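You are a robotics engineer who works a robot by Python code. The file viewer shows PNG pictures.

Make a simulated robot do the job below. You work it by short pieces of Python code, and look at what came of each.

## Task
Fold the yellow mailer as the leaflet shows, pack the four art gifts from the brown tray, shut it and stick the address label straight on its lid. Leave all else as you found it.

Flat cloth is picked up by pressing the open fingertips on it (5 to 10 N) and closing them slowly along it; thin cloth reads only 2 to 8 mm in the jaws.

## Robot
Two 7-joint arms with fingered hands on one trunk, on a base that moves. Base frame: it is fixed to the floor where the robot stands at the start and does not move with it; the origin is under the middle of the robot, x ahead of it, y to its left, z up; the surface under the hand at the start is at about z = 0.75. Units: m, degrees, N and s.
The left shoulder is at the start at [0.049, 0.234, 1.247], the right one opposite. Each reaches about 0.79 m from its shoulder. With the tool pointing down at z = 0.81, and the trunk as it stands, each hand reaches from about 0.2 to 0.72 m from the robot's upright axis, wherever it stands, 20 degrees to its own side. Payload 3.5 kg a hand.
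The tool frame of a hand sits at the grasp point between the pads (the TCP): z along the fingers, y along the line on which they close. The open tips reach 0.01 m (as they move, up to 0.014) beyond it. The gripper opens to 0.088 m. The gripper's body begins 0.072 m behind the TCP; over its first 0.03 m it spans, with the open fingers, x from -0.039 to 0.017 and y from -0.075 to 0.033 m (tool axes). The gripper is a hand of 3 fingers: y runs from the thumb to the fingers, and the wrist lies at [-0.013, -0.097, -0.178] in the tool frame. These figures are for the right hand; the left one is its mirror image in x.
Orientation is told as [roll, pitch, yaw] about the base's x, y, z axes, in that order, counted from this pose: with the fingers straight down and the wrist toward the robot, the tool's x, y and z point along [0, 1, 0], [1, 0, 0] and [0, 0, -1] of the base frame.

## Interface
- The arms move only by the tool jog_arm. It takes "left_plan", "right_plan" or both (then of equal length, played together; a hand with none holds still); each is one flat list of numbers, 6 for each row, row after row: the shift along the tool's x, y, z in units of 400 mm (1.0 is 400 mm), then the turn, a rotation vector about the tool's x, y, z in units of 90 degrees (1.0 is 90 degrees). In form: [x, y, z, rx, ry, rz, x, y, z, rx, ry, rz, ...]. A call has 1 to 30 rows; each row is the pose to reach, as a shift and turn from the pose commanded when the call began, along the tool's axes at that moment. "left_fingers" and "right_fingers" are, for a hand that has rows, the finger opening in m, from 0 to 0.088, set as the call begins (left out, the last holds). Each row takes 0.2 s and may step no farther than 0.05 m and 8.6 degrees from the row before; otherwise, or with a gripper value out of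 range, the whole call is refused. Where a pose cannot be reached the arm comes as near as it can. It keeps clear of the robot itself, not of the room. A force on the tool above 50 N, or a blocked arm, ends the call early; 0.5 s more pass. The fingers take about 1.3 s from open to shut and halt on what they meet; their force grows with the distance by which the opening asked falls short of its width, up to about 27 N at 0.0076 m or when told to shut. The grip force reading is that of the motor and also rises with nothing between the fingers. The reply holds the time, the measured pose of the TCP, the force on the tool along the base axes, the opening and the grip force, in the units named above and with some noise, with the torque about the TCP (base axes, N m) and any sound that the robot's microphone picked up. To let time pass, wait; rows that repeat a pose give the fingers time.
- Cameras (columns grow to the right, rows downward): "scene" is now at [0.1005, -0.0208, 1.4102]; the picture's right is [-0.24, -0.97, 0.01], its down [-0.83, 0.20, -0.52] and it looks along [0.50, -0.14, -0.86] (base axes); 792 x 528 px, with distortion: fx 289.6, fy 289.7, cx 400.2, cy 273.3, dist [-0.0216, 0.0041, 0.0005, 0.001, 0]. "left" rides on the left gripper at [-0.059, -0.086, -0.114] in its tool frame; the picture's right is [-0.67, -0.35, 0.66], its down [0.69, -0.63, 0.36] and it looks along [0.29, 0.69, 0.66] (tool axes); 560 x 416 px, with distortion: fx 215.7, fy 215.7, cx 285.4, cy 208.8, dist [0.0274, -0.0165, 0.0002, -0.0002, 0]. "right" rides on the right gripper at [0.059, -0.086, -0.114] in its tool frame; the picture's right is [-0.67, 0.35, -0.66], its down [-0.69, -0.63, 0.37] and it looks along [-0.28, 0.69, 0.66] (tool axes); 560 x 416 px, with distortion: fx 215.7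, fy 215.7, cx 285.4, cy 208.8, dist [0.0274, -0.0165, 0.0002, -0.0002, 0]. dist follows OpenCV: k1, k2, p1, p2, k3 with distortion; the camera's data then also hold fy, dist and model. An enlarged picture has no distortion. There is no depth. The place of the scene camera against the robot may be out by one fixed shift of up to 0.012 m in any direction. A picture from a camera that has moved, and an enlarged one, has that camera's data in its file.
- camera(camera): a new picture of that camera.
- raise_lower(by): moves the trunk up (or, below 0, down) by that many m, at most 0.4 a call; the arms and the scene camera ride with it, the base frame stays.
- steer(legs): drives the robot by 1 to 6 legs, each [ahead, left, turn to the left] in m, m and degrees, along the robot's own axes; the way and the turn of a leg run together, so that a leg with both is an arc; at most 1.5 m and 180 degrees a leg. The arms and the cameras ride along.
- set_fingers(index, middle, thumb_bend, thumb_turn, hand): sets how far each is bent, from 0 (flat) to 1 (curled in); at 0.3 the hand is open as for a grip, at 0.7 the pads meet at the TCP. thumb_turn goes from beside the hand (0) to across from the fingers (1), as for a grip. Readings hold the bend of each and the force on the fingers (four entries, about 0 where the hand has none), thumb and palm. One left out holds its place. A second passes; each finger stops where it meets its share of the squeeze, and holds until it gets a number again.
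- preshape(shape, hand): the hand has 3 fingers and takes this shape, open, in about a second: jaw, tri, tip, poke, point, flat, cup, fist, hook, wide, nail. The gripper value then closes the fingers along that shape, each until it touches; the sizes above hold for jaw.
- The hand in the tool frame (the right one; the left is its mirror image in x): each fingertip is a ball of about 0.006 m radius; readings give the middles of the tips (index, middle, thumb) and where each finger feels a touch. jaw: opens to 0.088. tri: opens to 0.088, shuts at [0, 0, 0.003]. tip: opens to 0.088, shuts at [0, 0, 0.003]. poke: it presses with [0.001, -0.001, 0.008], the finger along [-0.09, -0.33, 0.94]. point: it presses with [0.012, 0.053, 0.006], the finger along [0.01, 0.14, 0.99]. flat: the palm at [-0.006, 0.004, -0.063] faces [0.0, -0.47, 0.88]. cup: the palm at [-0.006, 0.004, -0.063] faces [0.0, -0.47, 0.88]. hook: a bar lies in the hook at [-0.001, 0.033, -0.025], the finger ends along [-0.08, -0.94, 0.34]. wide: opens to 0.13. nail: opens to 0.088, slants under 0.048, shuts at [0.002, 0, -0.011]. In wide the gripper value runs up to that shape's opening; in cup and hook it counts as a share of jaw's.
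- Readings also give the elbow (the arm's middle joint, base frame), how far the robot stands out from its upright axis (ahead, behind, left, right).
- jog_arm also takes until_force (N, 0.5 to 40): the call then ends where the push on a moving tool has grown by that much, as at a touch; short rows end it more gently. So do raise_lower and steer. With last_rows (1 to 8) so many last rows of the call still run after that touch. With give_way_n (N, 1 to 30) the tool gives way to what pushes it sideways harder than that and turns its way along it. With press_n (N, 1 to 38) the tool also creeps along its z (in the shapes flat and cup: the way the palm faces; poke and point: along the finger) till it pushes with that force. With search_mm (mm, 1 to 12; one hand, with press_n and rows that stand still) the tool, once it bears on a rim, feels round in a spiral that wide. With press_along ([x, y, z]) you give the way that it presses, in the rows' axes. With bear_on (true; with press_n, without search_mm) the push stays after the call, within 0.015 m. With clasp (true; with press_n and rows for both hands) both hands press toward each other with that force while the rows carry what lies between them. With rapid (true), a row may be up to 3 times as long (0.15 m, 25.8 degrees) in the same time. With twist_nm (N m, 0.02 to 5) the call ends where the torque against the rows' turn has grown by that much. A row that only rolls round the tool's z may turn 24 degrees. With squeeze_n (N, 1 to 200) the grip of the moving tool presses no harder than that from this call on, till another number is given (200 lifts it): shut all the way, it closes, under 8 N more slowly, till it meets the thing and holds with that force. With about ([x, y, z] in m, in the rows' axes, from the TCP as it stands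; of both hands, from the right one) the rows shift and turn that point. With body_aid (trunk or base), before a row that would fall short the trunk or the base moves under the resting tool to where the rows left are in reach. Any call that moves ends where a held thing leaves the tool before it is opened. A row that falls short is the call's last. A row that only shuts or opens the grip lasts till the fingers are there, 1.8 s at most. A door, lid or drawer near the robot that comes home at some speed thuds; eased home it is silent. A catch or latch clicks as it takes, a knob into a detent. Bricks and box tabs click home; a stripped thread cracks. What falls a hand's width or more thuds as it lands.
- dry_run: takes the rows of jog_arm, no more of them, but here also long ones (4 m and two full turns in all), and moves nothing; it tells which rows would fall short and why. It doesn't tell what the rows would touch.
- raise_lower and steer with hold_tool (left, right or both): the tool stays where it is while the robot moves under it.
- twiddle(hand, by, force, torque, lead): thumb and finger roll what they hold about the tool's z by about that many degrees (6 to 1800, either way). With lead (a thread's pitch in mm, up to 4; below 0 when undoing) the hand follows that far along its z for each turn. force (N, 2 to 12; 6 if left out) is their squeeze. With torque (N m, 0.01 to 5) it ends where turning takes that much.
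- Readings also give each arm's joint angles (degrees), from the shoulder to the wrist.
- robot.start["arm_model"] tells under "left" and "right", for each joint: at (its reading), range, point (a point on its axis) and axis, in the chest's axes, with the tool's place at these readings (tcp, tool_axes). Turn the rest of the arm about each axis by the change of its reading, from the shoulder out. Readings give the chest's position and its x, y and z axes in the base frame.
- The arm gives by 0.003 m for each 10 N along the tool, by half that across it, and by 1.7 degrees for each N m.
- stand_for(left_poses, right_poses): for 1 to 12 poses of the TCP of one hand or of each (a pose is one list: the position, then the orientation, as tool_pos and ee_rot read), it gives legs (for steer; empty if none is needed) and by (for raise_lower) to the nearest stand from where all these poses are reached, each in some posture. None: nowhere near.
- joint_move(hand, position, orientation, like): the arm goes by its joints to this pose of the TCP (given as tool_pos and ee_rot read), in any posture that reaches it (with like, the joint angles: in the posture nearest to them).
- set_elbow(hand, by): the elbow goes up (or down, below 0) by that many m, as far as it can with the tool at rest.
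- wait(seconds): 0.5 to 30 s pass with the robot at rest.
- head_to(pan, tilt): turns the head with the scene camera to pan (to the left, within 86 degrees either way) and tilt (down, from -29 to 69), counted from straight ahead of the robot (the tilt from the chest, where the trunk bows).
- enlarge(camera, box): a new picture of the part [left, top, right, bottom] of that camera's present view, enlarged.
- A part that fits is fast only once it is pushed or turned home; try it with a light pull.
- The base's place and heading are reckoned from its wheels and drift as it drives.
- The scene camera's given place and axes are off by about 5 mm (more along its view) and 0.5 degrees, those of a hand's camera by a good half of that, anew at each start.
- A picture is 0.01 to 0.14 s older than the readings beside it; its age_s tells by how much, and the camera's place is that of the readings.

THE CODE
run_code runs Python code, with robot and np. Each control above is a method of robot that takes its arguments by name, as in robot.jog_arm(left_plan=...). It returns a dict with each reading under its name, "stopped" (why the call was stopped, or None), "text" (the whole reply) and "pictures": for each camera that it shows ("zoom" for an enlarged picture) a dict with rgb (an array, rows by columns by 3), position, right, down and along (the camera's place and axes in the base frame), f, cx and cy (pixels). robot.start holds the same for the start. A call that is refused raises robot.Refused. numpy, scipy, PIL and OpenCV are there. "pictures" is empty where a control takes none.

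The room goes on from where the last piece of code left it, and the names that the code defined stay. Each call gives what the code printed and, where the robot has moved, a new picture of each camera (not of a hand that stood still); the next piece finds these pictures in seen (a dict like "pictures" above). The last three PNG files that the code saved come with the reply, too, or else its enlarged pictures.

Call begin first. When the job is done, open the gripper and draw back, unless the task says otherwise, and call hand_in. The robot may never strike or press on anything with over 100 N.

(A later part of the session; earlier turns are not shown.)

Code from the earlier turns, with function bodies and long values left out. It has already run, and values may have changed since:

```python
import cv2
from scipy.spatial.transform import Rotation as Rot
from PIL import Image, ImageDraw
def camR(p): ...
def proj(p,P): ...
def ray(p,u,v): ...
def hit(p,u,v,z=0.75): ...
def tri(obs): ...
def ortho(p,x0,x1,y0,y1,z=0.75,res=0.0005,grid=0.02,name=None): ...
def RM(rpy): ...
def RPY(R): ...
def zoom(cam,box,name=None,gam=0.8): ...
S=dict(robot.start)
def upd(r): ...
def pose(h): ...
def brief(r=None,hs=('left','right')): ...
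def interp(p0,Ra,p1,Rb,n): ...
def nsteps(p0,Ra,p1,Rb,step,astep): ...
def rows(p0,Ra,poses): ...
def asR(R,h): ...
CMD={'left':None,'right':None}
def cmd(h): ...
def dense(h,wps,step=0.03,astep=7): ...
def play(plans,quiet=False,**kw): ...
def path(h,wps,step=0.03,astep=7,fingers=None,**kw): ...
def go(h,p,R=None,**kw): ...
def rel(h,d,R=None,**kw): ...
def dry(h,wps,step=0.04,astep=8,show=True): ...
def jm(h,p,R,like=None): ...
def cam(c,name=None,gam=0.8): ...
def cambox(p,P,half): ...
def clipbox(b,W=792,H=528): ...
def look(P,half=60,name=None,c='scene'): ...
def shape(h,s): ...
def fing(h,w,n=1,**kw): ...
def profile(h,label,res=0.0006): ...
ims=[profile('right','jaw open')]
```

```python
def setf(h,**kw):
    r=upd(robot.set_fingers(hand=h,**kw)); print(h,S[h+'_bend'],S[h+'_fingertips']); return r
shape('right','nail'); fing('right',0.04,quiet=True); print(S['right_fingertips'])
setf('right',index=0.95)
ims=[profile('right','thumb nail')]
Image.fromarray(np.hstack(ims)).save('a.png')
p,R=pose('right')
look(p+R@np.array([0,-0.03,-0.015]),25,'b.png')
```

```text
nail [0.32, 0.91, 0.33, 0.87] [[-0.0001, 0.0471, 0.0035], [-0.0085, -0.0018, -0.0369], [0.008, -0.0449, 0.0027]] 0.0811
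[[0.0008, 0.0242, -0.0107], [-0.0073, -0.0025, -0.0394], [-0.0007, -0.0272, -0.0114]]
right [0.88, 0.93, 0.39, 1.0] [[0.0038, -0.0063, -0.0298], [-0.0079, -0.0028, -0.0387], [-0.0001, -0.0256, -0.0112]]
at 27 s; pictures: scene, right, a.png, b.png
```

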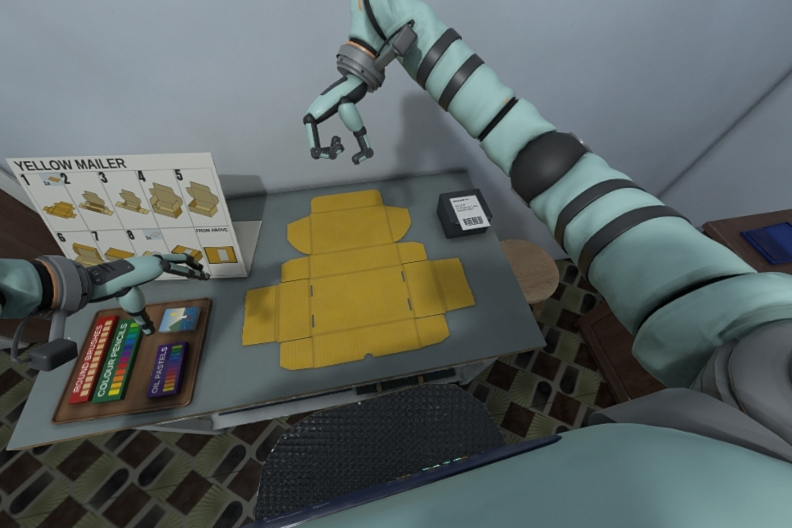

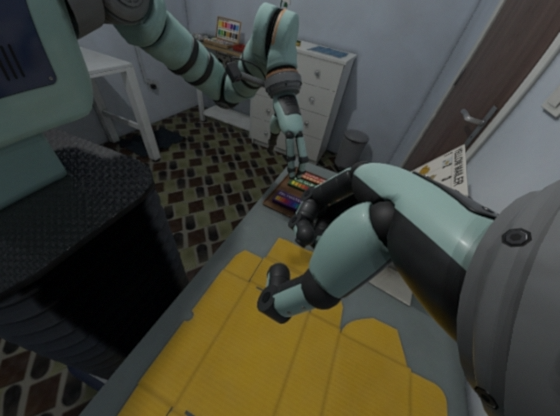

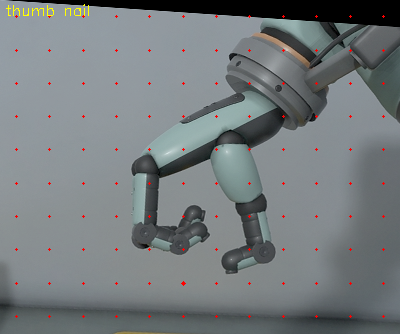

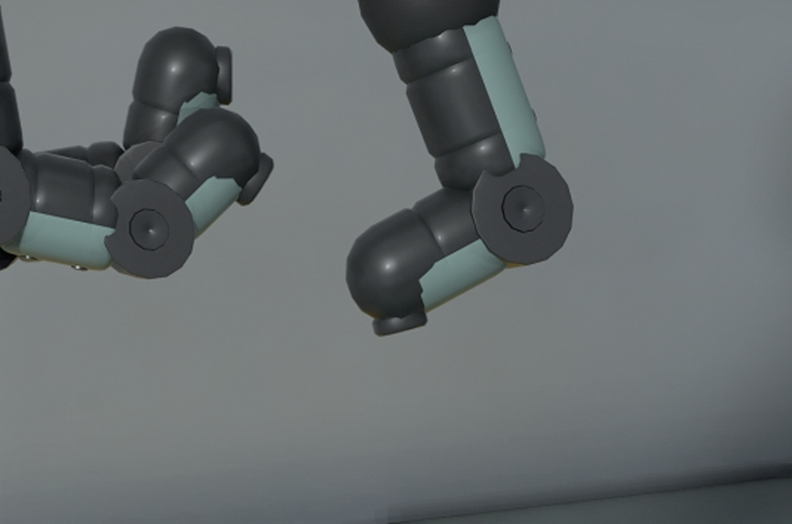

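```python
ZB=zoom('scene',[230,180,500,380])
ortho(ZB,0.26,0.84,-0.32,0.30,z=0.752,res=0.0005,grid=0.02,name='a.png')
def tip(h,i):
    p,R=pose(h); return p+R@np.array(S[h+'_fingertips'][i])
def tcp_for(h,i,P,R):
    return np.array(P,float)-asR(R,h)@np.array(S[h+'_fingertips'][i])
Rf=RM([0,0,-3])
dry('right',[([0.33,-0.10,0.90],Rf),(tcp_for('right',2,[0.255,-0.07,0.79],Rf),Rf),(tcp_for('right',2,[0.255,-0.07,0.755],Rf),Rf)])
```

```text
dry right every row is in reach
right fingertips at the last pose, as now bent (base frame): [[0.275, -0.066, 0.775], [0.277, -0.079, 0.784], [0.254, -0.069, 0.756]]
at 27 s; pictures: scene, a.png
```

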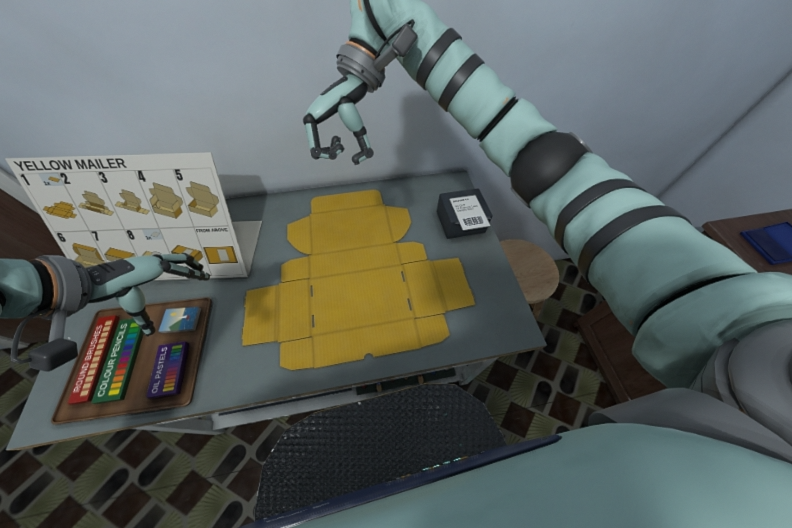

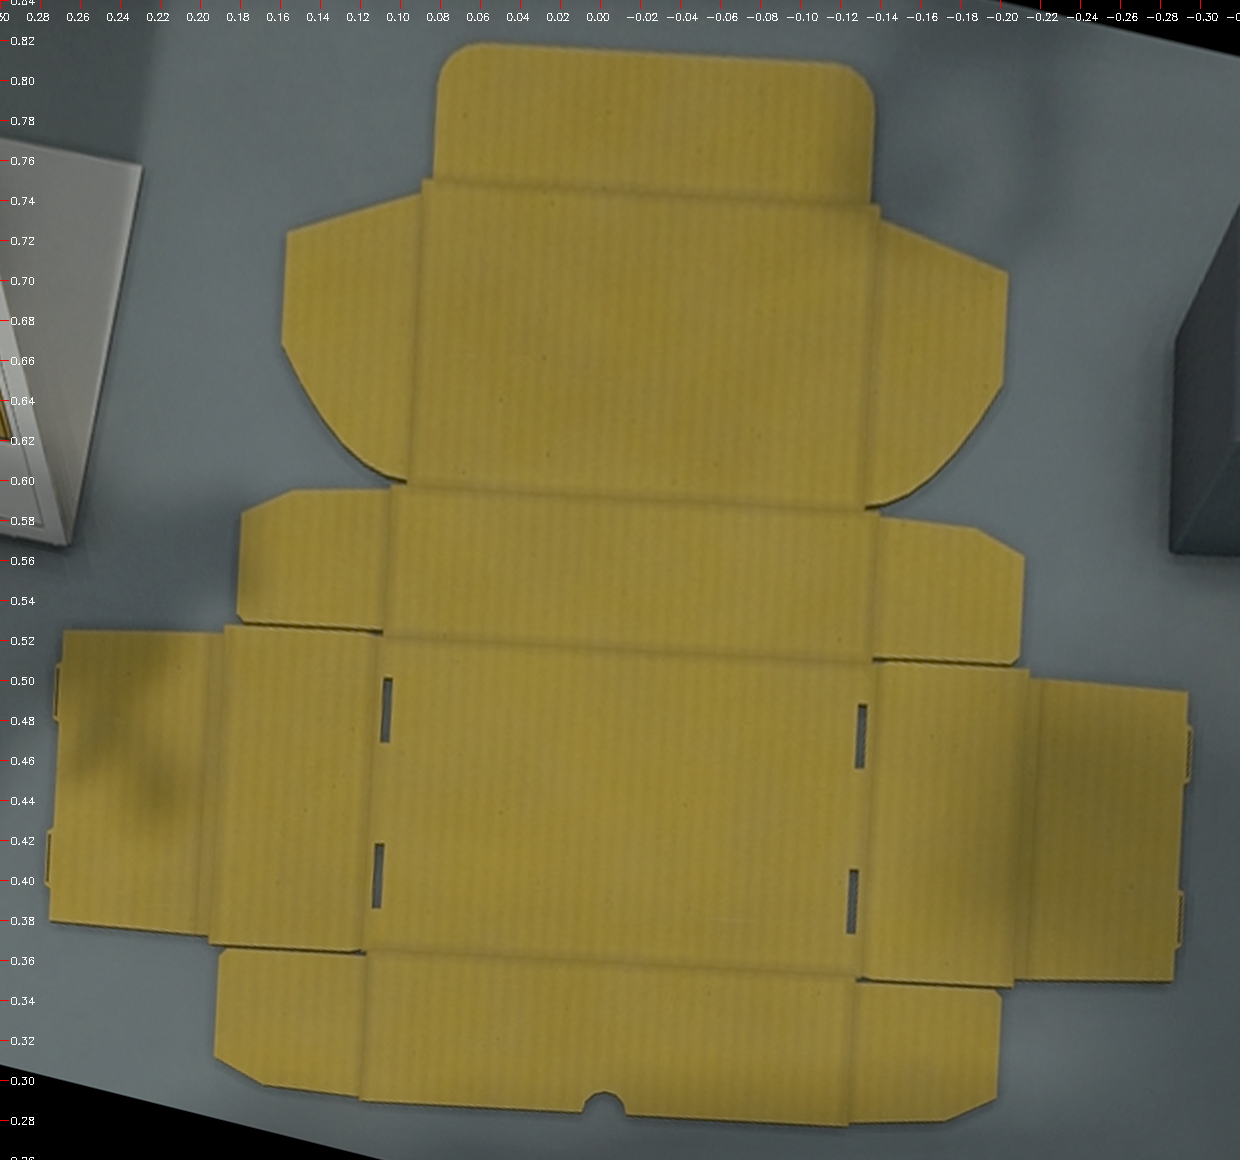

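```python
path('right',[([0.36,-0.12,0.95],Rf),(tcp_for('right',2,[0.258,-0.07,0.80],Rf),Rf)])
go('right',tcp_for('right',2,[0.258,-0.07,0.775],Rf),Rf)
print(tip('right',2),S['right_joint angles'])
r=rel('right',[0,0,-0.03],step=0.002,until_force=2.0)
print(tip('right',2),S['right_fingertips'])
print(r['text'])
```

```text
>> right joints allow a turn about the tool's z of: [60.0, -220.0]
R t=31.9 p [ 0.2826 -0.0715  0.7912] rpy [0.1, -0.3, -3.0] F [0.4, 0.0, 0.1] w 0.0192 gf 0.1 ff [0.0, 0.0, 0.0, 0.1, 0.0, 0.1]
  >> right joints allow a turn about the tool's z of: [70.0, -240.0]
R t=32.6 p [ 0.2839 -0.0712  0.765 ] rpy [0.1, -0.3, -3.0] F [-0.1, -1.0, 0.2] w 0.0192 gf 0.0 ff [0.1, 0.0, 0.1, 0.1, 0.0, 0.0]
[ 0.2583 -0.07    0.7761] [25.7, 31.4, -79.7, 116.3, 22.8, -106.9, 125.6]
STOPPED: stopped in row 12 (right hand): the force on the tool changed by as much as was asked; the commanded pose now lies on the row's line, as far along as the tool got
  >> right joints allow a turn about the tool's z of: [70.0, -240.0]
  >> stopped in row 12 (right hand): the force on the tool changed by as much as was asked; the commanded pose now lies on the row's line, as far along as the tool got
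R t=35.4 p [ 0.2831 -0.071   0.7457] rpy [0.1, -0.2, -3.0] F [1.0, 0.9, 1.6] w 0.0193 gf 0.3 ff [0.0, 0.0, 0.0, 0.0, 1.5, 0.0]
[ 0.2568 -0.0701  0.7584] [[0.0037, -0.01, -0.0407], [-0.0079, -0.0028, -0.0387], [-0.0005, -0.0263, -0.0128]]
time: 35.4
left_tool_pos: [0.3607, 0.2493, 1.0206]
left_ee_rot: [-0.4, 0.0, -40.3]
left_force: [0.1, 0.0, 0.6]
left_torque: [-0.01, 0.02, -0.01]
left_gripper_width: 0.0876
left_gripper_force: 0.1
left_shape: jaw
left_bend: [0.3, 0.3, 0.3, 0.97]
left_finger forces: [0.1, 0.0, 0.1, 0.0, 0.0, 0.0]
left_fingertips: [[-0.0053, 0.0492, 0.0021], [0.0091, 0.0498, 0.0037], [-0.0003, -0.0497, 0.0007]]
left_joint angles: [12.1, 48.9, 3.6, 135.8, 100.0, -108.8, 37.6]
left_elbow: [0.1027, 0.4689, 1.0378]
right_tool_pos: [0.2831, -0.071, 0.7457]
right_ee_rot: [0.1, -0.2, -3.0]
right_force: [1.0, 0.9, 1.6]
right_torque: [0.0, 0.0, 0.0]
right_gripper_width: 0.0193
right_gripper_force: 0.3
right_shape: fingers
right_bend: [0.95, 0.93, 0.39, 1.0]
right_finger forces: [0.0, 0.0, 0.0, 0.0, 1.5, 0.0]
right_fingertips: [[0.0037, -0.01, -0.0407], [-0.0079, -0.0028, -0.0387], [-0.0005, -0.0263, -0.0128]]
right_touch: [-, -, [-0.0032, -0.0219, -0.0045]]
right_joint angles: [25.6, 30.9, -81.1, 112.4, 20.1, -102.7, 125.4]
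right_elbow: [0.1566, -0.3615, 0.9804]
right joints allow a turn about the tool's z of: [70.0, -240.0]
trunk travel left (down, up): [-0.305, 0.15]
robot x, y, heading: [0.0013, -0.0005, -0.0]
stands out: [0.42, 0.23, 0.543, 0.416]
chest position: [-0.0097, 0.0001, 1.2287]
chest axes: [[0.9981, 0.0, -0.0623], [0.0, 1.0, -0.0006], [0.0623, 0.0006, 0.9981]]
head pan, tilt: [-14.2, 55.5]
stopped in row 12 (right hand): the force on the tool changed by as much as was asked; the commanded pose now lies on the row's line, as far along as the tool got
at 35 s; pictures: scene, right
```

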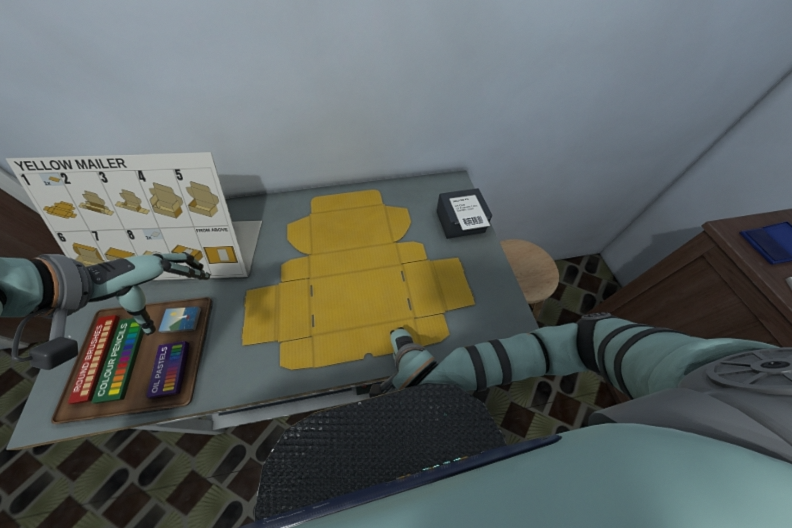

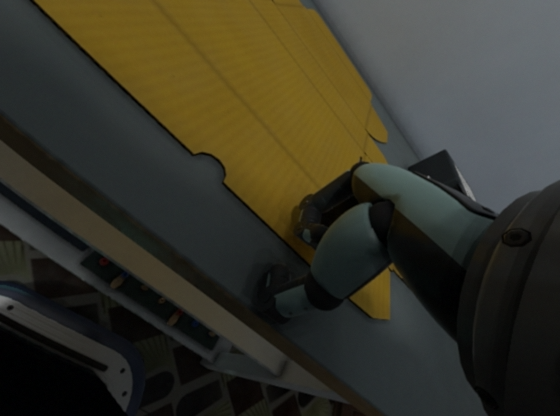

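```python
BC=np.array([0.437,-0.0103,0.75]); BY=-3.0
def B(u,v,z=0.0):
    return BC+Rot.from_euler('z',BY,degrees=True).apply([u,v,z])
def toB(P): return Rot.from_euler('z',-BY,degrees=True).apply(np.array(P)-BC)
def RB(rpy): return Rot.from_euler('z',BY,degrees=True).as_matrix()@RM(rpy)
def brief(r=None,hs=('left','right')):
    if r is not None:
        if r.get('stopped'): print('STOPPED:',r['stopped'][:160])
        known=('time','left_','right_','trunk travel','robot x','stands out','chest','head pan','right joints allow','left joints allow','stopped in')
        for l in r['text'].split('\n'):
            if l.strip() and not l.startswith(known): print('  >>',l)
    for h in hs:
        print(h[0].upper(),'t=%.1f'%S['time'],'p',np.array(S[h+'_tool_pos']),'rpy',S[h+'_ee_rot'],'F',S[h+'_force'],'w',S[h+'_gripper_width'],'ff',S[h+'_finger forces'], 'touch',r.get(h+'_touch') if r else '')
Rl=RB([0,0,-90])
dry('left',[(B(0.04,0.055,0.12),Rl),(B(0.04,0.055,0.012),Rl)])
path('left',[(B(0.04,0.055,0.14),Rl),(B(0.04,0.055,0.03),Rl)])
r=rel('left',[0,0,-0.03],step=0.002,until_force=2.0)
print([tip('left',i) for i in range(3)])
zoom('right',[150,120,350,320],'a.png',0.6);
```

```text
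dry left every row is in reach
left fingertips at the last pose, as now bent (base frame): [[0.473, -0.005, 0.759], [0.487, -0.006, 0.758], [0.483, 0.094, 0.76]]
L t=39.3 p [0.4806 0.0431 0.7797] rpy [0.2, 0.1, -93.0] F [0.5, 0.8, 0.2] w 0.0876 ff [0.1, 0.1, 0.0, 0.0, 0.1, 0.0] touch None
STOPPED: stopped in row 11 (left hand): the force on the tool changed by as much as was asked; the commanded pose now lies on the row's line, as far along as the tool go
L t=42.0 p [0.4816 0.0438 0.7624] rpy [0.2, 0.1, -93.0] F [0.0, -0.1, -0.2] w 0.0876 ff [0.1, 0.0, 0.1, 0.1, 0.0, 0.0] touch None
[array([ 0.4737, -0.0051,  0.7602]), array([ 0.4881, -0.0064,  0.7586]), array([0.4839, 0.0934, 0.7618])]
at 42 s; pictures: scene, left, a.png
```

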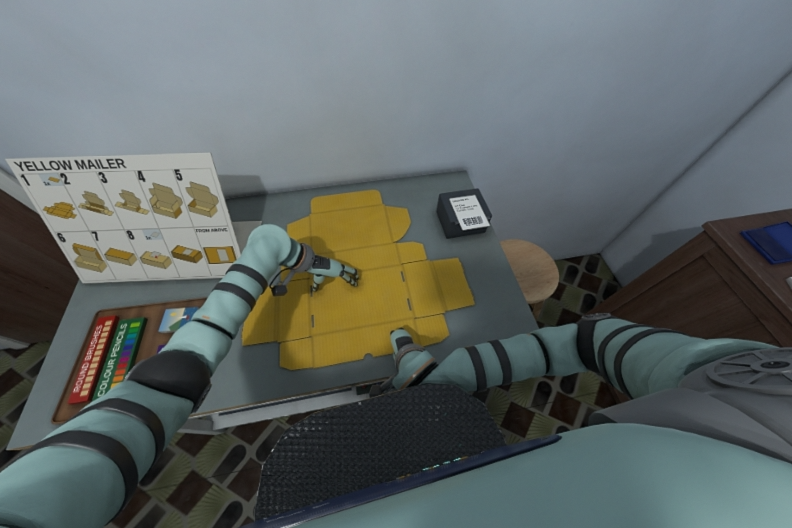

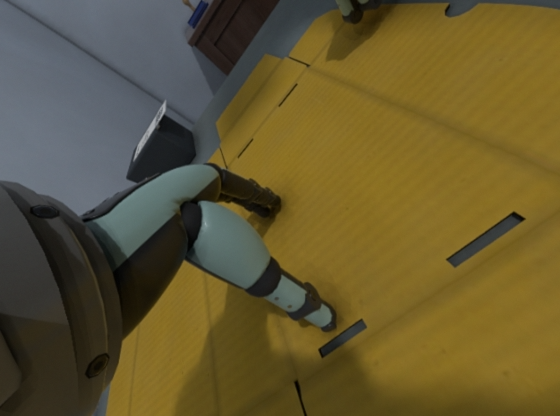

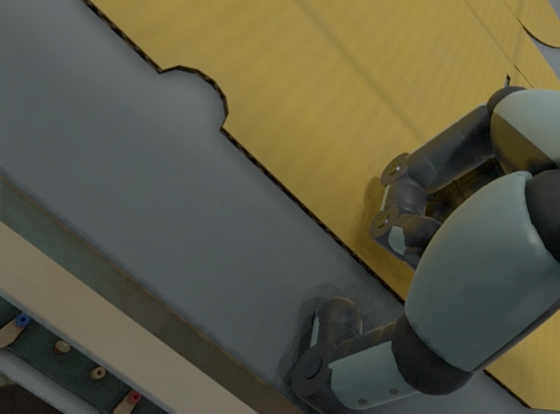

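```python
def hold(h,n=3,**kw):
    p,R=cmd(h); return play({h:[(p,R)]*n},**kw)
r=hold('left',6,press_n=7,bear_on=True)
print([tip('left',i) for i in range(3)])
ZRa=cam('right')
print('edge',toB(hit(ZRa,150,120,0.752)), 'thumb',toB(tip('right',2)))
d=Rot.from_euler('z',BY,degrees=True).apply([1,0,0])
r=rel('right',d*0.012,step=0.002,press_n=2)
print('thumb',toB(tip('right',2)))
zoom('right',[200,180,360,340],'a.png',0.6);
```

```text
L t=43.3 p [0.4802 0.0449 0.7621] rpy [0.4, -0.7, -93.2] F [-1.6, 2.0, 7.3] w 0.0874 ff [0.0, 6.9, 0.0, 0.0, 0.0, 0.0] touch [None, [0.0073, 0.0519, 0.0097], None]
[array([ 0.4722, -0.004 ,  0.7606]), array([ 0.4865, -0.0054,  0.7591]), array([0.4827, 0.0945, 0.7608])]
edge [-0.1516  0.0392  0.002 ] thumb [-0.1787 -0.0689  0.0075]
R t=45.0 p [ 0.2946 -0.0729  0.7448] rpy [0.2, -0.3, -3.0] F [1.3, -0.9, 0.8] w 0.0194 ff [0.1, 0.0, 0.0, 0.0, 1.1, 0.0] touch [None, None, [-0.0028, -0.0235, -0.0053]]
thumb [-0.1652 -0.0699  0.006 ]
at 45 s; pictures: scene, right, a.png
```

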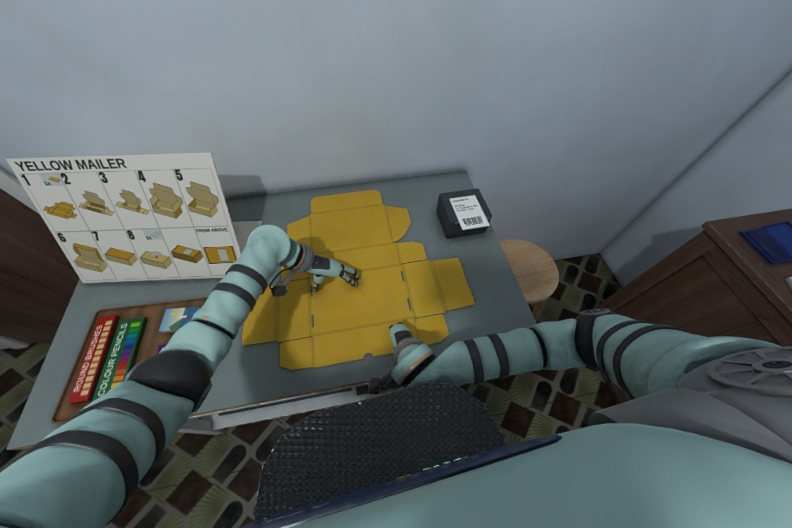

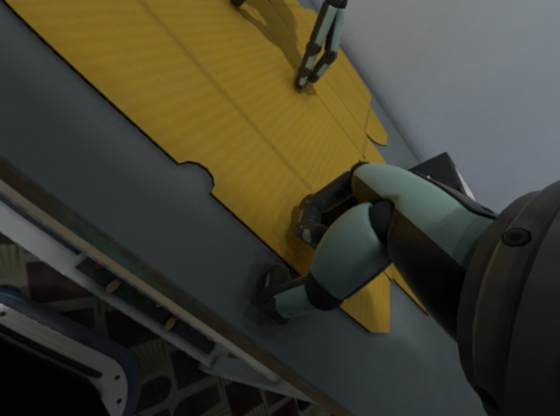

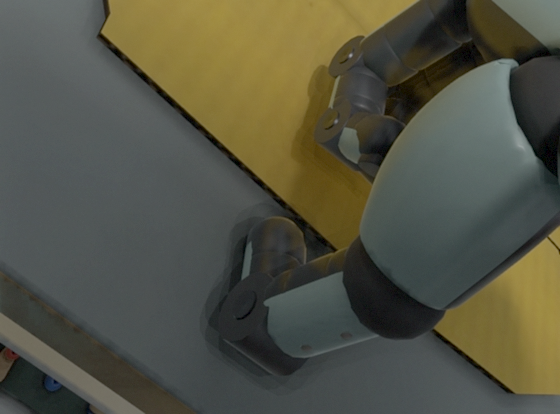

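```python
r=rel('right',d*0.008,step=0.002,press_n=3)
print('thumb',toB(tip('right',2)))
zoom('right',[200,180,360,340],'a.png',0.6);
r=rel('right',d*0.008,step=0.002,press_n=3)
print('thumb',toB(tip('right',2)))
zoom('right',[200,180,360,340],'b.png',0.6);
brief(r)
```

```text
R t=46.2 p [ 0.3019 -0.0733  0.7452] rpy [0.2, -0.2, -3.0] F [-2.2, -0.7, 4.0] w 0.0194 ff [0.1, 0.1, 0.0, 0.0, 3.4, 0.1] touch [None, None, [-0.0023, -0.0227, -0.0056]]
thumb [-0.1579 -0.0699  0.0064]
R t=47.5 p [ 0.3082 -0.0732  0.7454] rpy [0.2, 0.0, -2.9] F [-5.8, -0.9, 6.2] w 0.0204 ff [0.0, 0.0, 0.0, 0.0, 8.2, 0.1] touch [None, None, [0.0008, -0.024, -0.0075]]
thumb [-0.1533 -0.069   0.0062]
L t=47.5 p [0.4811 0.0435 0.761 ] rpy [0.5, -0.9, -93.0] F [0.8, 0.7, 6.9] w 0.088 ff [0.1, 7.1, 0.0, 0.1, 0.1, 0.0] touch [None, [0.0073, 0.0542, 0.0092], None]
R t=47.5 p [ 0.3082 -0.0732  0.7454] rpy [0.2, 0.0, -2.9] F [-5.8, -0.9, 6.2] w 0.0204 ff [0.0, 0.0, 0.0, 0.0, 8.2, 0.1] touch [None, None, [0.0008, -0.024, -0.0075]]
at 48 s; pictures: scene, right, a.png, b.png
```

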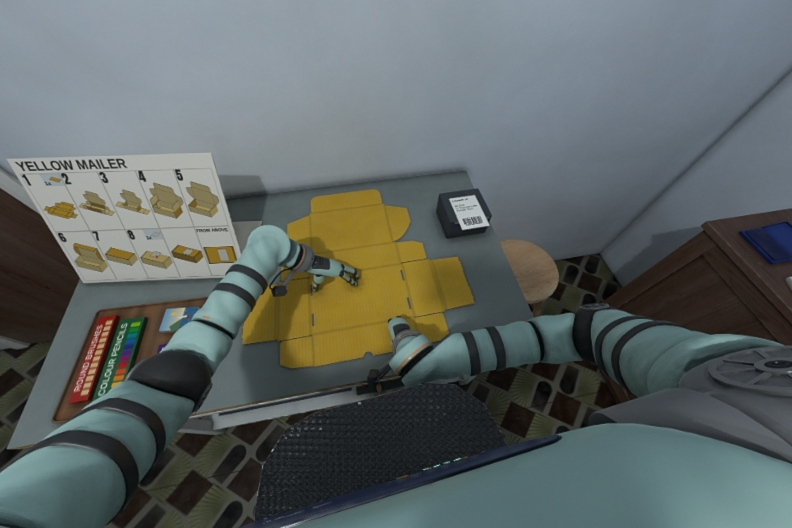

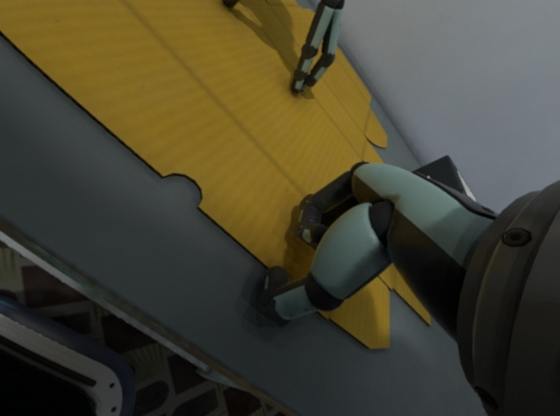

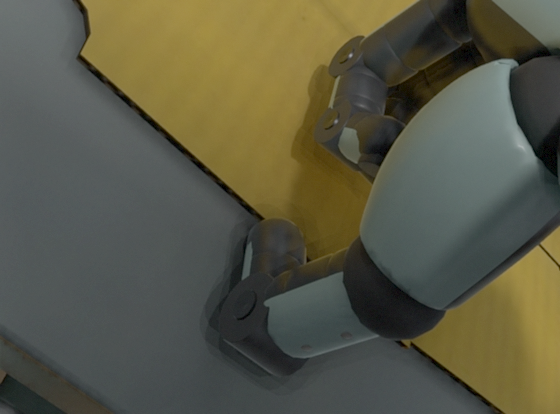

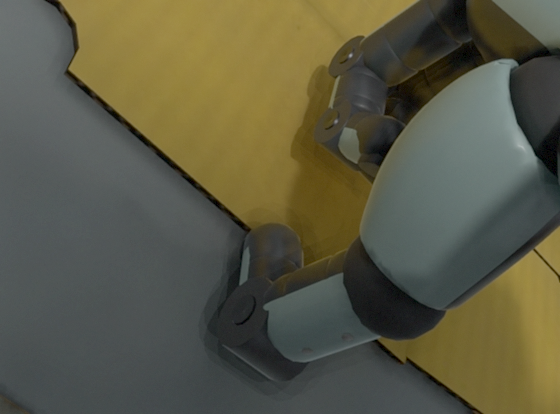

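```python
path('right',[(cmd('right')[0]-d*0.012+[0,0,0.003],None),(cmd('right')[0]-d*0.012+[0,0,0.06],None)],step=0.01)
Rr=RB([0,0,90])
dry('right',[(B(-0.05,-0.13,0.12),RB([0,0,45])),(B(0.0,-0.13,0.10),Rr),(B(0.0,-0.13,0.012),Rr),(B(-0.14,-0.13,0.012),Rr)])
path('right',[(B(-0.05,-0.13,0.12),RB([0,0,45])),(B(0.0,-0.13,0.10),Rr)])
shape('right','jaw'); fing('right',0.088)
PA=cam('right','a.png',0.6)
```

```text
R t=50.4 p [ 0.2994 -0.0719  0.8051] rpy [0.1, -0.3, -3.0] F [-0.2, 0.7, -0.5] w 0.0193 ff [0.1, 0.0, 0.0, 0.0, 0.1, 0.0] touch None
dry right every row is in reach
right fingertips at the last pose, as now bent (base frame): [[0.289, -0.141, 0.802], [0.301, -0.135, 0.8], [0.292, -0.159, 0.773]]
R t=53.8 p [ 0.4334 -0.1391  0.849 ] rpy [-0.1, 0.0, 86.7] F [0.6, -1.2, -0.1] w 0.0193 ff [0.0, 0.1, 0.0, 0.0, 0.1, 0.0] touch None
jaw [0.32, 0.33, 0.34, 0.97] [[0.0047, 0.0471, 0.0033], [-0.0092, 0.0461, 0.0041], [0.0002, -0.0489, 0.0013]] 0.0814
R t=55.4 p [ 0.4332 -0.1395  0.849 ] rpy [-0.1, 0.0, 86.7] F [0.3, 0.1, 0.7] w 0.0875 ff [0.0, 0.0, 0.0, 0.0, 0.1, 0.1] touch None
at 55 s; pictures: scene, right, a.png
```

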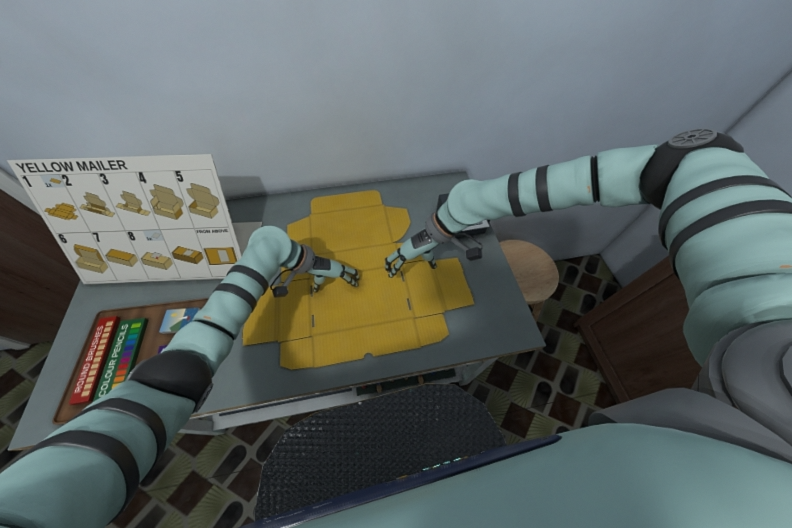

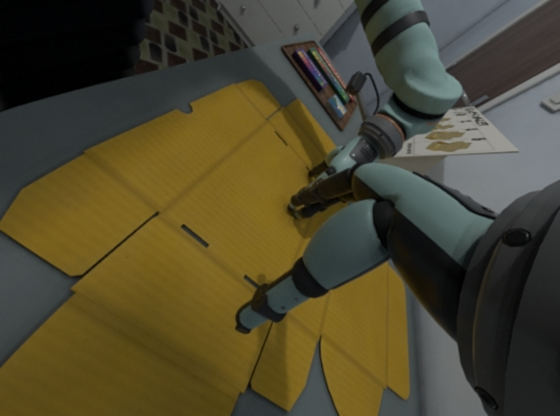

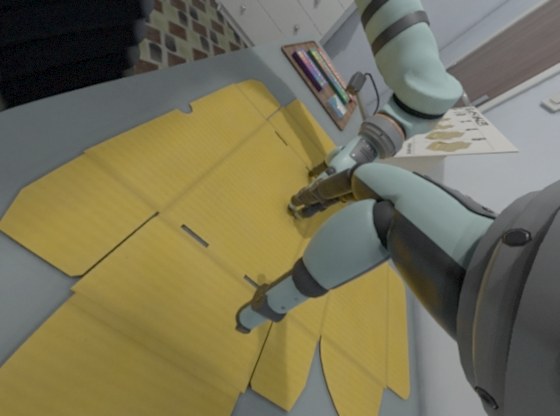

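```python
rel('left',[0,0,0.05],step=0.02)
def steer(legs,**kw):
    r=upd(robot.steer(legs=legs,**kw)); CMD['left']=CMD['right']=None; brief(r); print('base',S['robot x, y, heading']); return r
steer([[-0.10,0,0]])
r=upd(robot.head_to(pan=0,tilt=58)); print(S['head pan, tilt'])
PB=cam('scene')
ZB=look([0.45,-0.01,0.75],110)
ortho(ZB,0.16,0.84,-0.32,0.30,z=0.752,res=0.0006,grid=0.02,name='a.png');
```

```text
L t=56.4 p [0.4801 0.0434 0.8084] rpy [0.3, 0.2, -92.9] F [0.4, -0.4, -0.5] w 0.0876 ff [0.0, 0.0, 0.1, 0.0, 0.1, 0.0] touch None
L t=58.1 p [0.3803 0.0429 0.8099] rpy [0.3, 0.2, -93.0] F [0.7, 0.5, -0.7] w 0.0876 ff [0.1, 0.0, 0.1, 0.1, 0.1, 0.0] touch None
R t=58.1 p [ 0.333  -0.1411  0.8502] rpy [-0.3, 0.0, 86.6] F [-0.7, 0.6, 0.5] w 0.0875 ff [0.0, 0.1, 0.0, 0.1, 0.1, 0.1] touch None
base [-0.0998, 0.0013, 0.0]
[-0.1, 58.0]
at 59 s; pictures: scene, right, left, a.png
```

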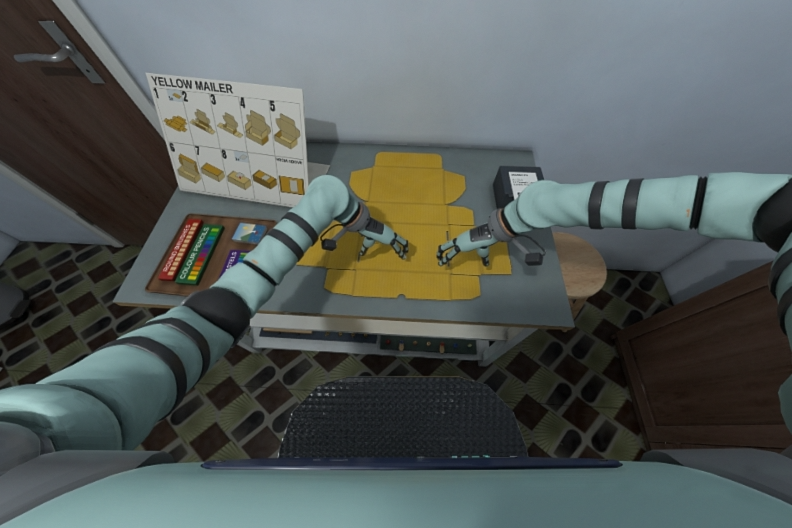

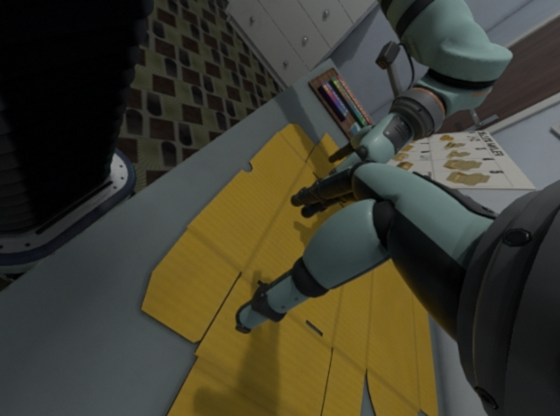

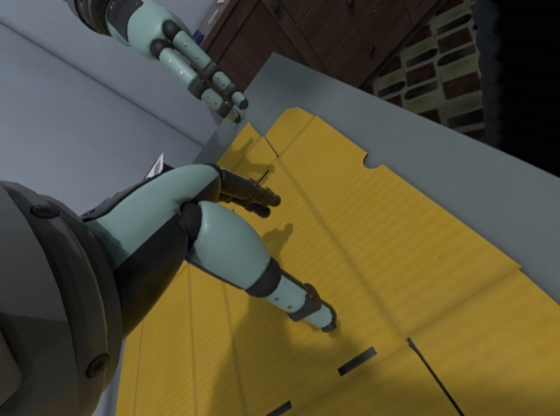

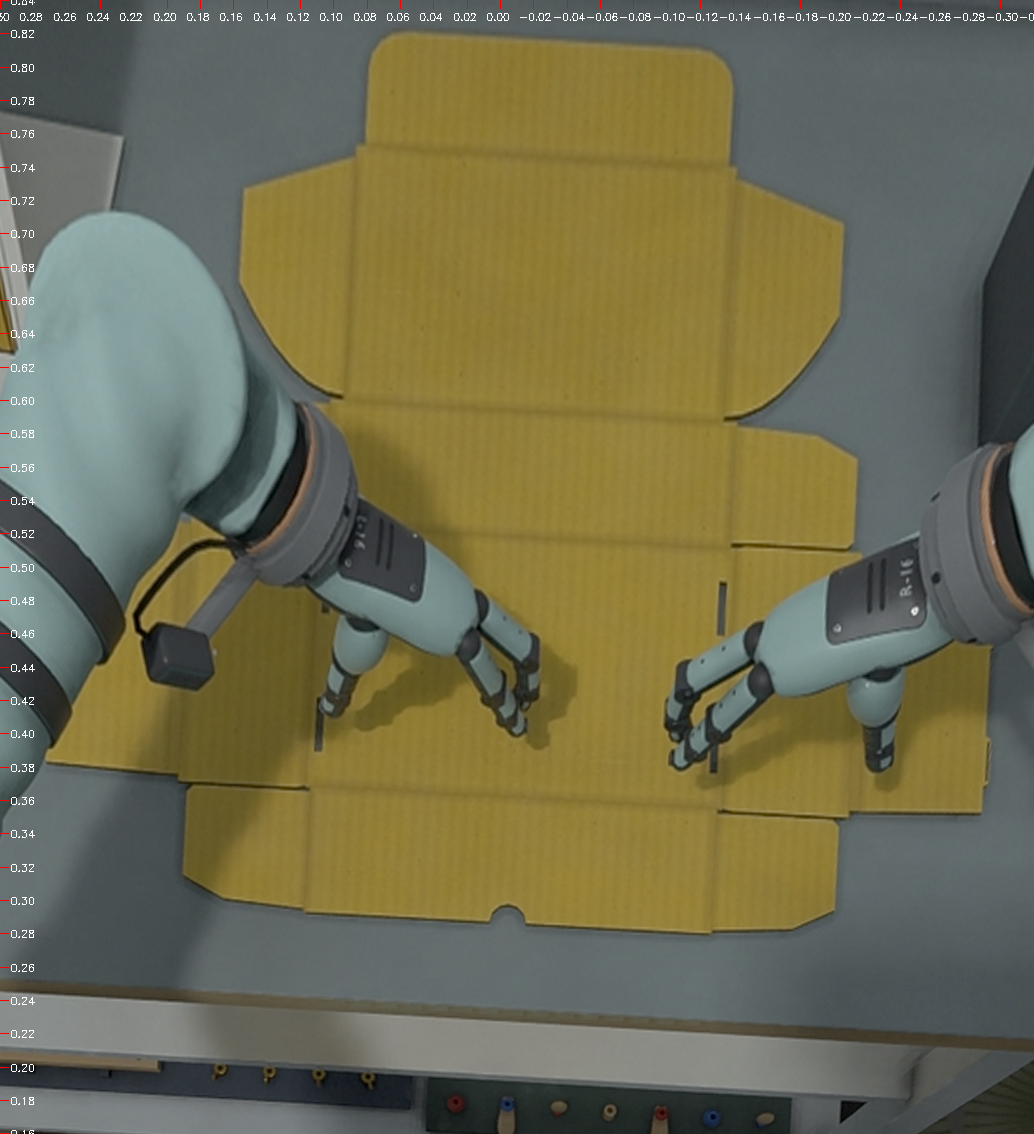

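```python
BC=np.array([0.4395,-0.0115,0.75]); BY=-3.0
Rl=RB([0,-1.5,-90]); Rr=RB([0,-1.0,90])
def both(wl,wr,step=0.03,astep=7,**kw):
    a=dense('left',wl,step,astep); b=dense('right',wr,step,astep)
    return play({'left':a,'right':b},**kw)
both([(B(0.03,0.10,0.06),Rl),(B(0.03,0.10,0.016),Rl)],[(B(0.03,-0.10,0.08),Rr),(B(0.03,-0.10,0.016),Rr)])
r=play({h:[cmd(h)]*6 for h in('left','right')},press_n=4)
r=play({h:dense(h,[(cmd(h)[0]-d*0.08,None)],step=0.008) for h in('left','right')},press_n=4)
ZB=look([0.37,-0.01,0.75],120)
ortho(ZB,0.16,0.76,-0.32,0.30,z=0.752,res=0.0006,grid=0.02,name='a.png');
```

```text
>> left hand out of reach, approached as far as the arm can: row 4 (row 4: the arm is stretched; short by 0.016 m and 0.0 degrees)
L t=61.1 p [0.4623 0.0803 0.8086] rpy [-0.1, -1.3, -93.2] F [-0.5, 0.6, 0.3] w 0.0877 ff [0.0, 0.0, 0.0, 0.0, 0.1, 0.0] touch None
R t=61.1 p [ 0.4369 -0.1178  0.8334] rpy [0.0, -0.6, 86.9] F [-0.8, -0.3, 0.5] w 0.0875 ff [0.0, 0.0, 0.0, 0.0, 0.0, 0.1] touch None
  >> left hand out of reach, approached as far as the arm can: row 3 (row 3: the arm is stretched; short by 0.0 m and 0.0 degrees)
L t=62.0 p [0.46   0.0804 0.8049] rpy [-0.1, -1.3, -93.2] F [0.5, -0.3, -0.1] w 0.0877 ff [0.1, 0.0, 0.0, 0.0, 0.1, 0.0] touch None
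R t=62.0 p [ 0.4385 -0.1196  0.8291] rpy [0.0, -0.7, 86.8] F [-0.4, 0.2, -0.4] w 0.0875 ff [0.0, 0.0, 0.0, 0.0, 0.0, 0.0] touch None
  >> left hand out of reach, approached as far as the arm can: row 1 (row 1: joint 4 at its end (1 is at the shoulder); short by 0.004 m and 0.0 degrees)
L t=62.7 p [0.4565 0.0811 0.8046] rpy [-0.2, -1.3, -93.2] F [0.5, 0.2, -0.1] w 0.0877 ff [0.0, 0.1, 0.0, 0.0, 0.1, 0.0] touch None
R t=62.7 p [ 0.4288 -0.1183  0.8284] rpy [0.0, -0.7, 86.8] F [0.2, 0.1, 0.3] w 0.0875 ff [0.1, 0.1, 0.0, 0.1, 0.0, 0.1] touch None
at 63 s; pictures: scene, right, left, a.png
```

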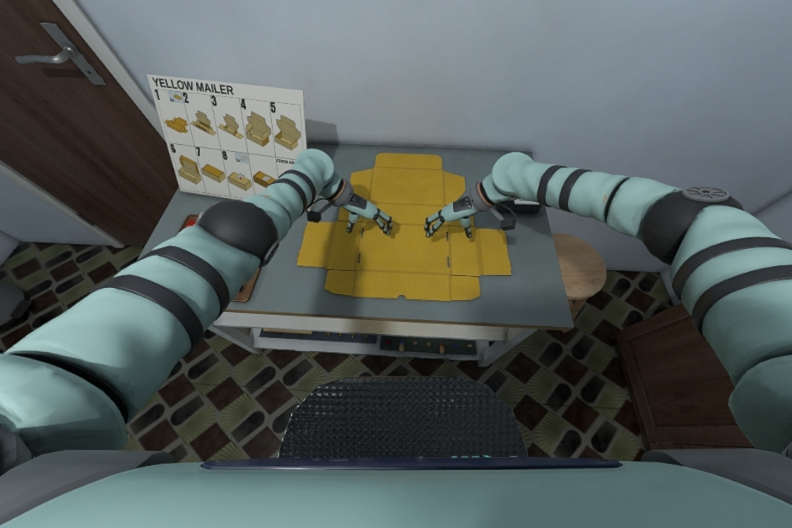

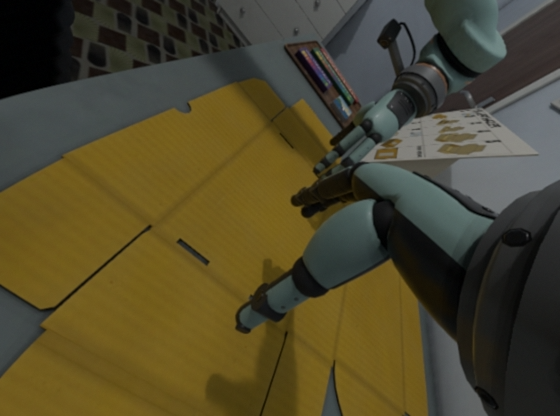

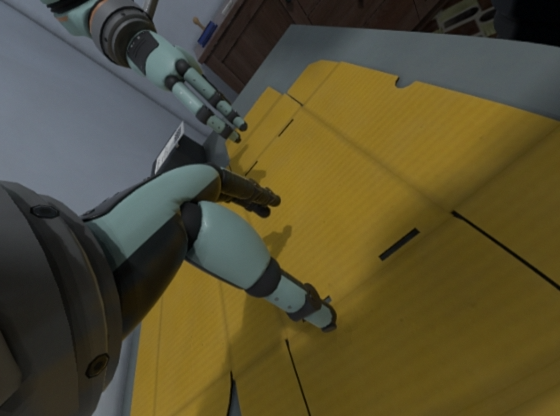

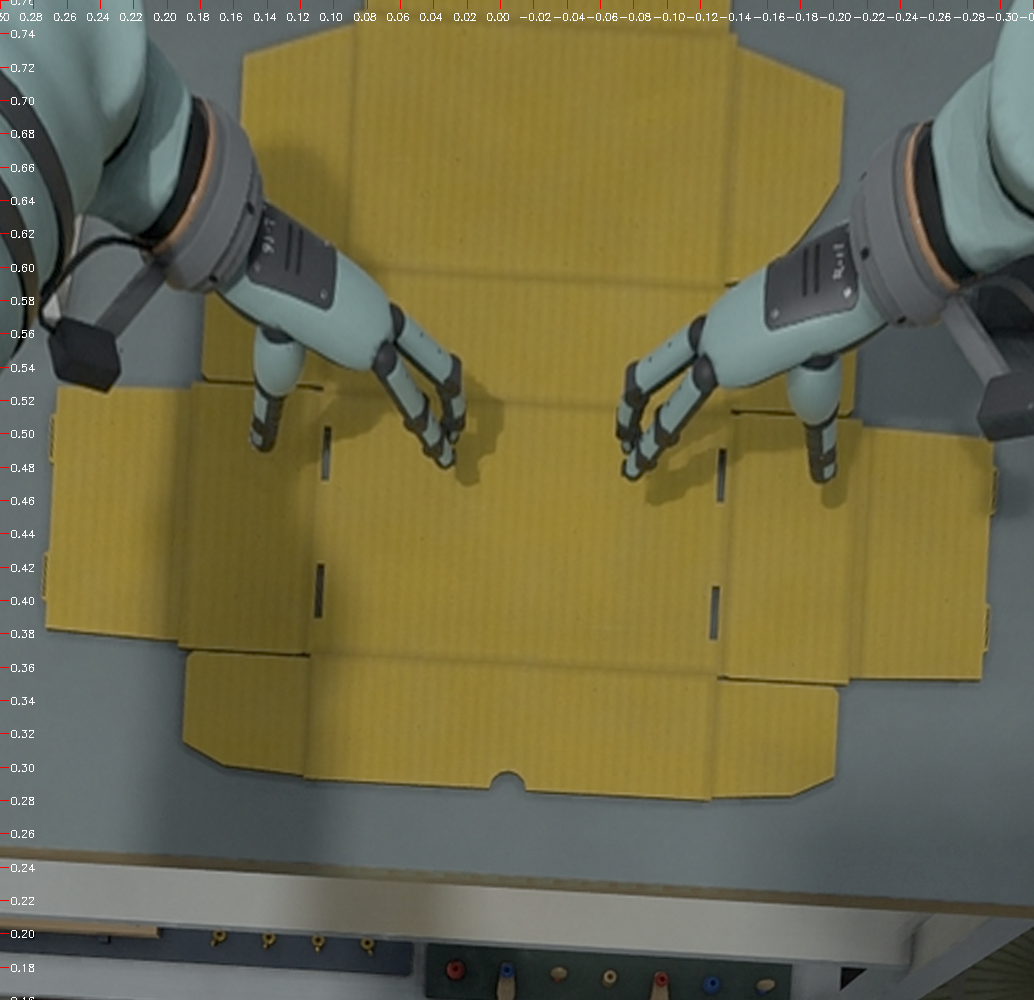

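```python
class Short(Exception): pass
def play(plans,quiet=False,ok_short=False,ok_stop=None,**kw):
    n=max(len(v) for v in plans.values())
    plans={h:v+[v[-1]]*(n-len(v)) for h,v in plans.items()}
    if ok_stop is None: ok_stop=('until_force' in kw) or ('twist_nm' in kw)
    for i in range(0,n,30):
        a={}
        for h,v in plans.items():
            p,R=cmd(h); a[h+'_plan']=rows(p,R,v[i:i+30])
        r=upd(robot.jog_arm(**a,**kw))
        short=('out of reach' in r['text']) or ('short by' in r['text'])
        for h,v in plans.items(): CMD[h]=None if (r['stopped'] or short or 'press_n' in kw or 'give_way_n' in kw) else v[i:i+30][-1]
        if r['stopped'] or short: break
    if not quiet or r['stopped'] or short: brief(r,list(plans))
    if short and not ok_short: raise Short('short')
    if r['stopped'] and not ok_stop: raise Short('stopped')
    return r
def trunk(by,**kw):
    r=upd(robot.raise_lower(by=by,**kw)); CMD['left']=CMD['right']=None; brief(r); print('chest',S['chest position'],S['trunk travel left (down, up)']); return r
both([([0.42,0.09,0.84],Rl)],[([0.41,-0.12,0.84],Rr)])
trunk(-0.09,hold_tool='both')
print(S['left_joint angles'],S['right_joint angles'],S['chest axes'])
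dry('left',[(B(0.0,0.10,0.012),Rl),(B(0.1,0.10,0.012),Rl)]);dry('right',[(B(0.0,-0.10,0.012),Rr),(B(0.1,-0.10,0.012),Rr)]);
```

```text
L t=63.8 p [0.4174 0.0894 0.8394] rpy [0.0, -1.4, -92.8] F [1.1, 0.1, -1.2] w 0.0877 ff [0.1, 0.0, 0.1, 0.0, 0.0, 0.1] touch None
R t=63.8 p [ 0.4122 -0.1205  0.8402] rpy [-0.2, -0.7, 87.2] F [-0.8, -0.3, -0.3] w 0.0875 ff [0.0, 0.0, 0.0, 0.1, 0.0, 0.1] touch None
L t=65.8 p [0.4183 0.0898 0.8417] rpy [0.4, -1.4, -92.7] F [0.4, 0.0, 0.0] w 0.0877 ff [0.1, 0.1, 0.1, 0.0, 0.0, 0.0] touch None
R t=65.8 p [ 0.411  -0.121   0.8407] rpy [-0.2, -0.8, 87.2] F [-0.1, 0.2, -0.9] w 0.0875 ff [0.1, 0.0, 0.0, 0.0, 0.1, 0.0] touch None
chest [-0.0818, -0.0009, 1.1447] [-0.22, 0.235]
[47.4, 23.4, -19.4, 82.3, 104.1, -109.0, -22.0] [80.5, 55.9, -87.3, 89.0, 133.3, -47.8, -44.5] [[0.9892, -0.0015, -0.1466], [0.0016, 1.0, 0.0002], [0.1466, -0.0004, 0.9892]]
dry left left hand would fall short: row 2 (row 2: the arm is stretched; short by 0.038 m and 0.0 degrees; the last pose is in reach with the trunk moved by -0.15 m; with body_aid the robot looks for a place from which the rows are in reach)
left fingertips at the last pose, as now bent (base frame): [[0.536, 0.034, 0.759], [0.549, 0.032, 0.758], [0.546, 0.133, 0.758]]
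dry right right hand would fall short: row 2 (row 2: the arm is stretched; short by 0.015 m and 0.0 degrees; the last pose is in reach with the trunk moved by -0.1 m; with body_aid the robot looks for a place from which the rows are in reach)
right fingertips at the last pose, as now bent (base frame): [[0.532, -0.067, 0.76], [0.546, -0.066, 0.759], [0.531, -0.166, 0.759]]
at 66 s; pictures: scene, right, left
```

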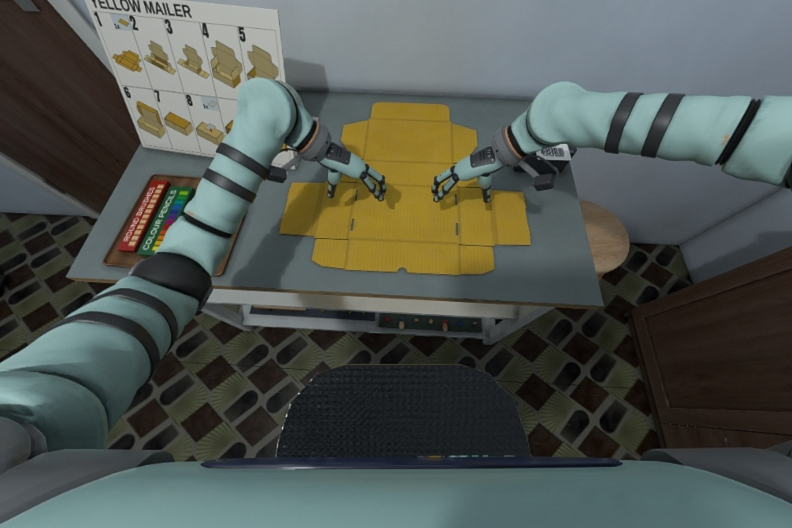

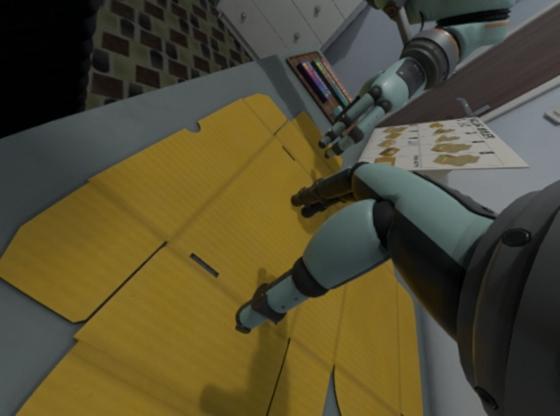

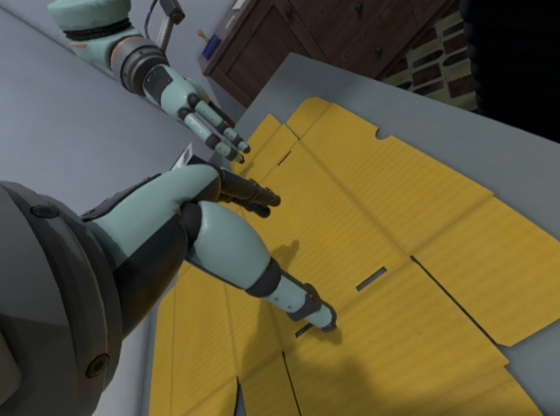

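```python
both([(B(-0.01,0.10,0.06),Rl),(B(-0.01,0.10,0.016),Rl)],[(B(-0.01,-0.10,0.06),Rr),(B(-0.01,-0.10,0.016),Rr)])
r=play({h:[cmd(h)]*6 for h in('left','right')},press_n=4)
r=play({h:dense(h,[(cmd(h)[0]-d*0.08,None)],step=0.008) for h in('left','right')},press_n=4)
ZB=look([0.37,-0.01,0.75],130)
ortho(ZB,0.16,0.76,-0.32,0.30,z=0.752,res=0.0006,grid=0.02,name='a.png');
```

```text
L t=67.1 p [0.4342 0.0878 0.7647] rpy [-0.3, -1.4, -93.3] F [-0.8, -0.2, 0.4] w 0.0877 ff [0.0, 0.1, 0.0, 0.1, 0.0, 0.0] touch None
R t=67.1 p [ 0.4237 -0.1081  0.765 ] rpy [0.2, -1.0, 86.9] F [-0.7, -0.8, 0.3] w 0.0875 ff [0.1, 0.0, 0.0, 0.0, 0.1, 0.1] touch None
L t=68.6 p [0.4342 0.0885 0.7602] rpy [-0.1, -1.6, -93.2] F [-0.5, 0.7, 6.5] w 0.0873 ff [0.0, 4.7, 0.0, 0.0, 1.7, 0.1] touch [None, [0.0076, 0.0518, 0.0095], [-0.0002, -0.052, 0.0059]]
R t=68.6 p [ 0.4251 -0.11    0.7609] rpy [0.1, -1.2, 86.7] F [-0.3, -0.8, 3.5] w 0.0879 ff [0.0, 2.9, 0.0, 0.0, 0.5, 0.1] touch [None, [-0.0082, 0.0523, 0.0097], [-0.0006, -0.0512, 0.0076]]
L t=71.1 p [0.3542 0.0937 0.7604] rpy [0.0, -1.3, -93.5] F [1.7, 1.0, 5.6] w 0.0777 ff [0.0, 1.8, 0.0, 0.0, 5.2, 0.1] touch [None, [0.0092, 0.052, 0.0088], [-0.0004, -0.0523, 0.0061]]
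R t=71.1 p [ 0.3449 -0.1065  0.7612] rpy [0.0, -1.2, 86.6] F [0.5, -1.5, 4.5] w 0.0854 ff [0.1, 4.4, 0.0, 0.1, 0.2, 0.1] touch [None, [-0.0092, 0.0528, 0.011], None]
at 73 s; pictures: scene, right, left, a.png
```

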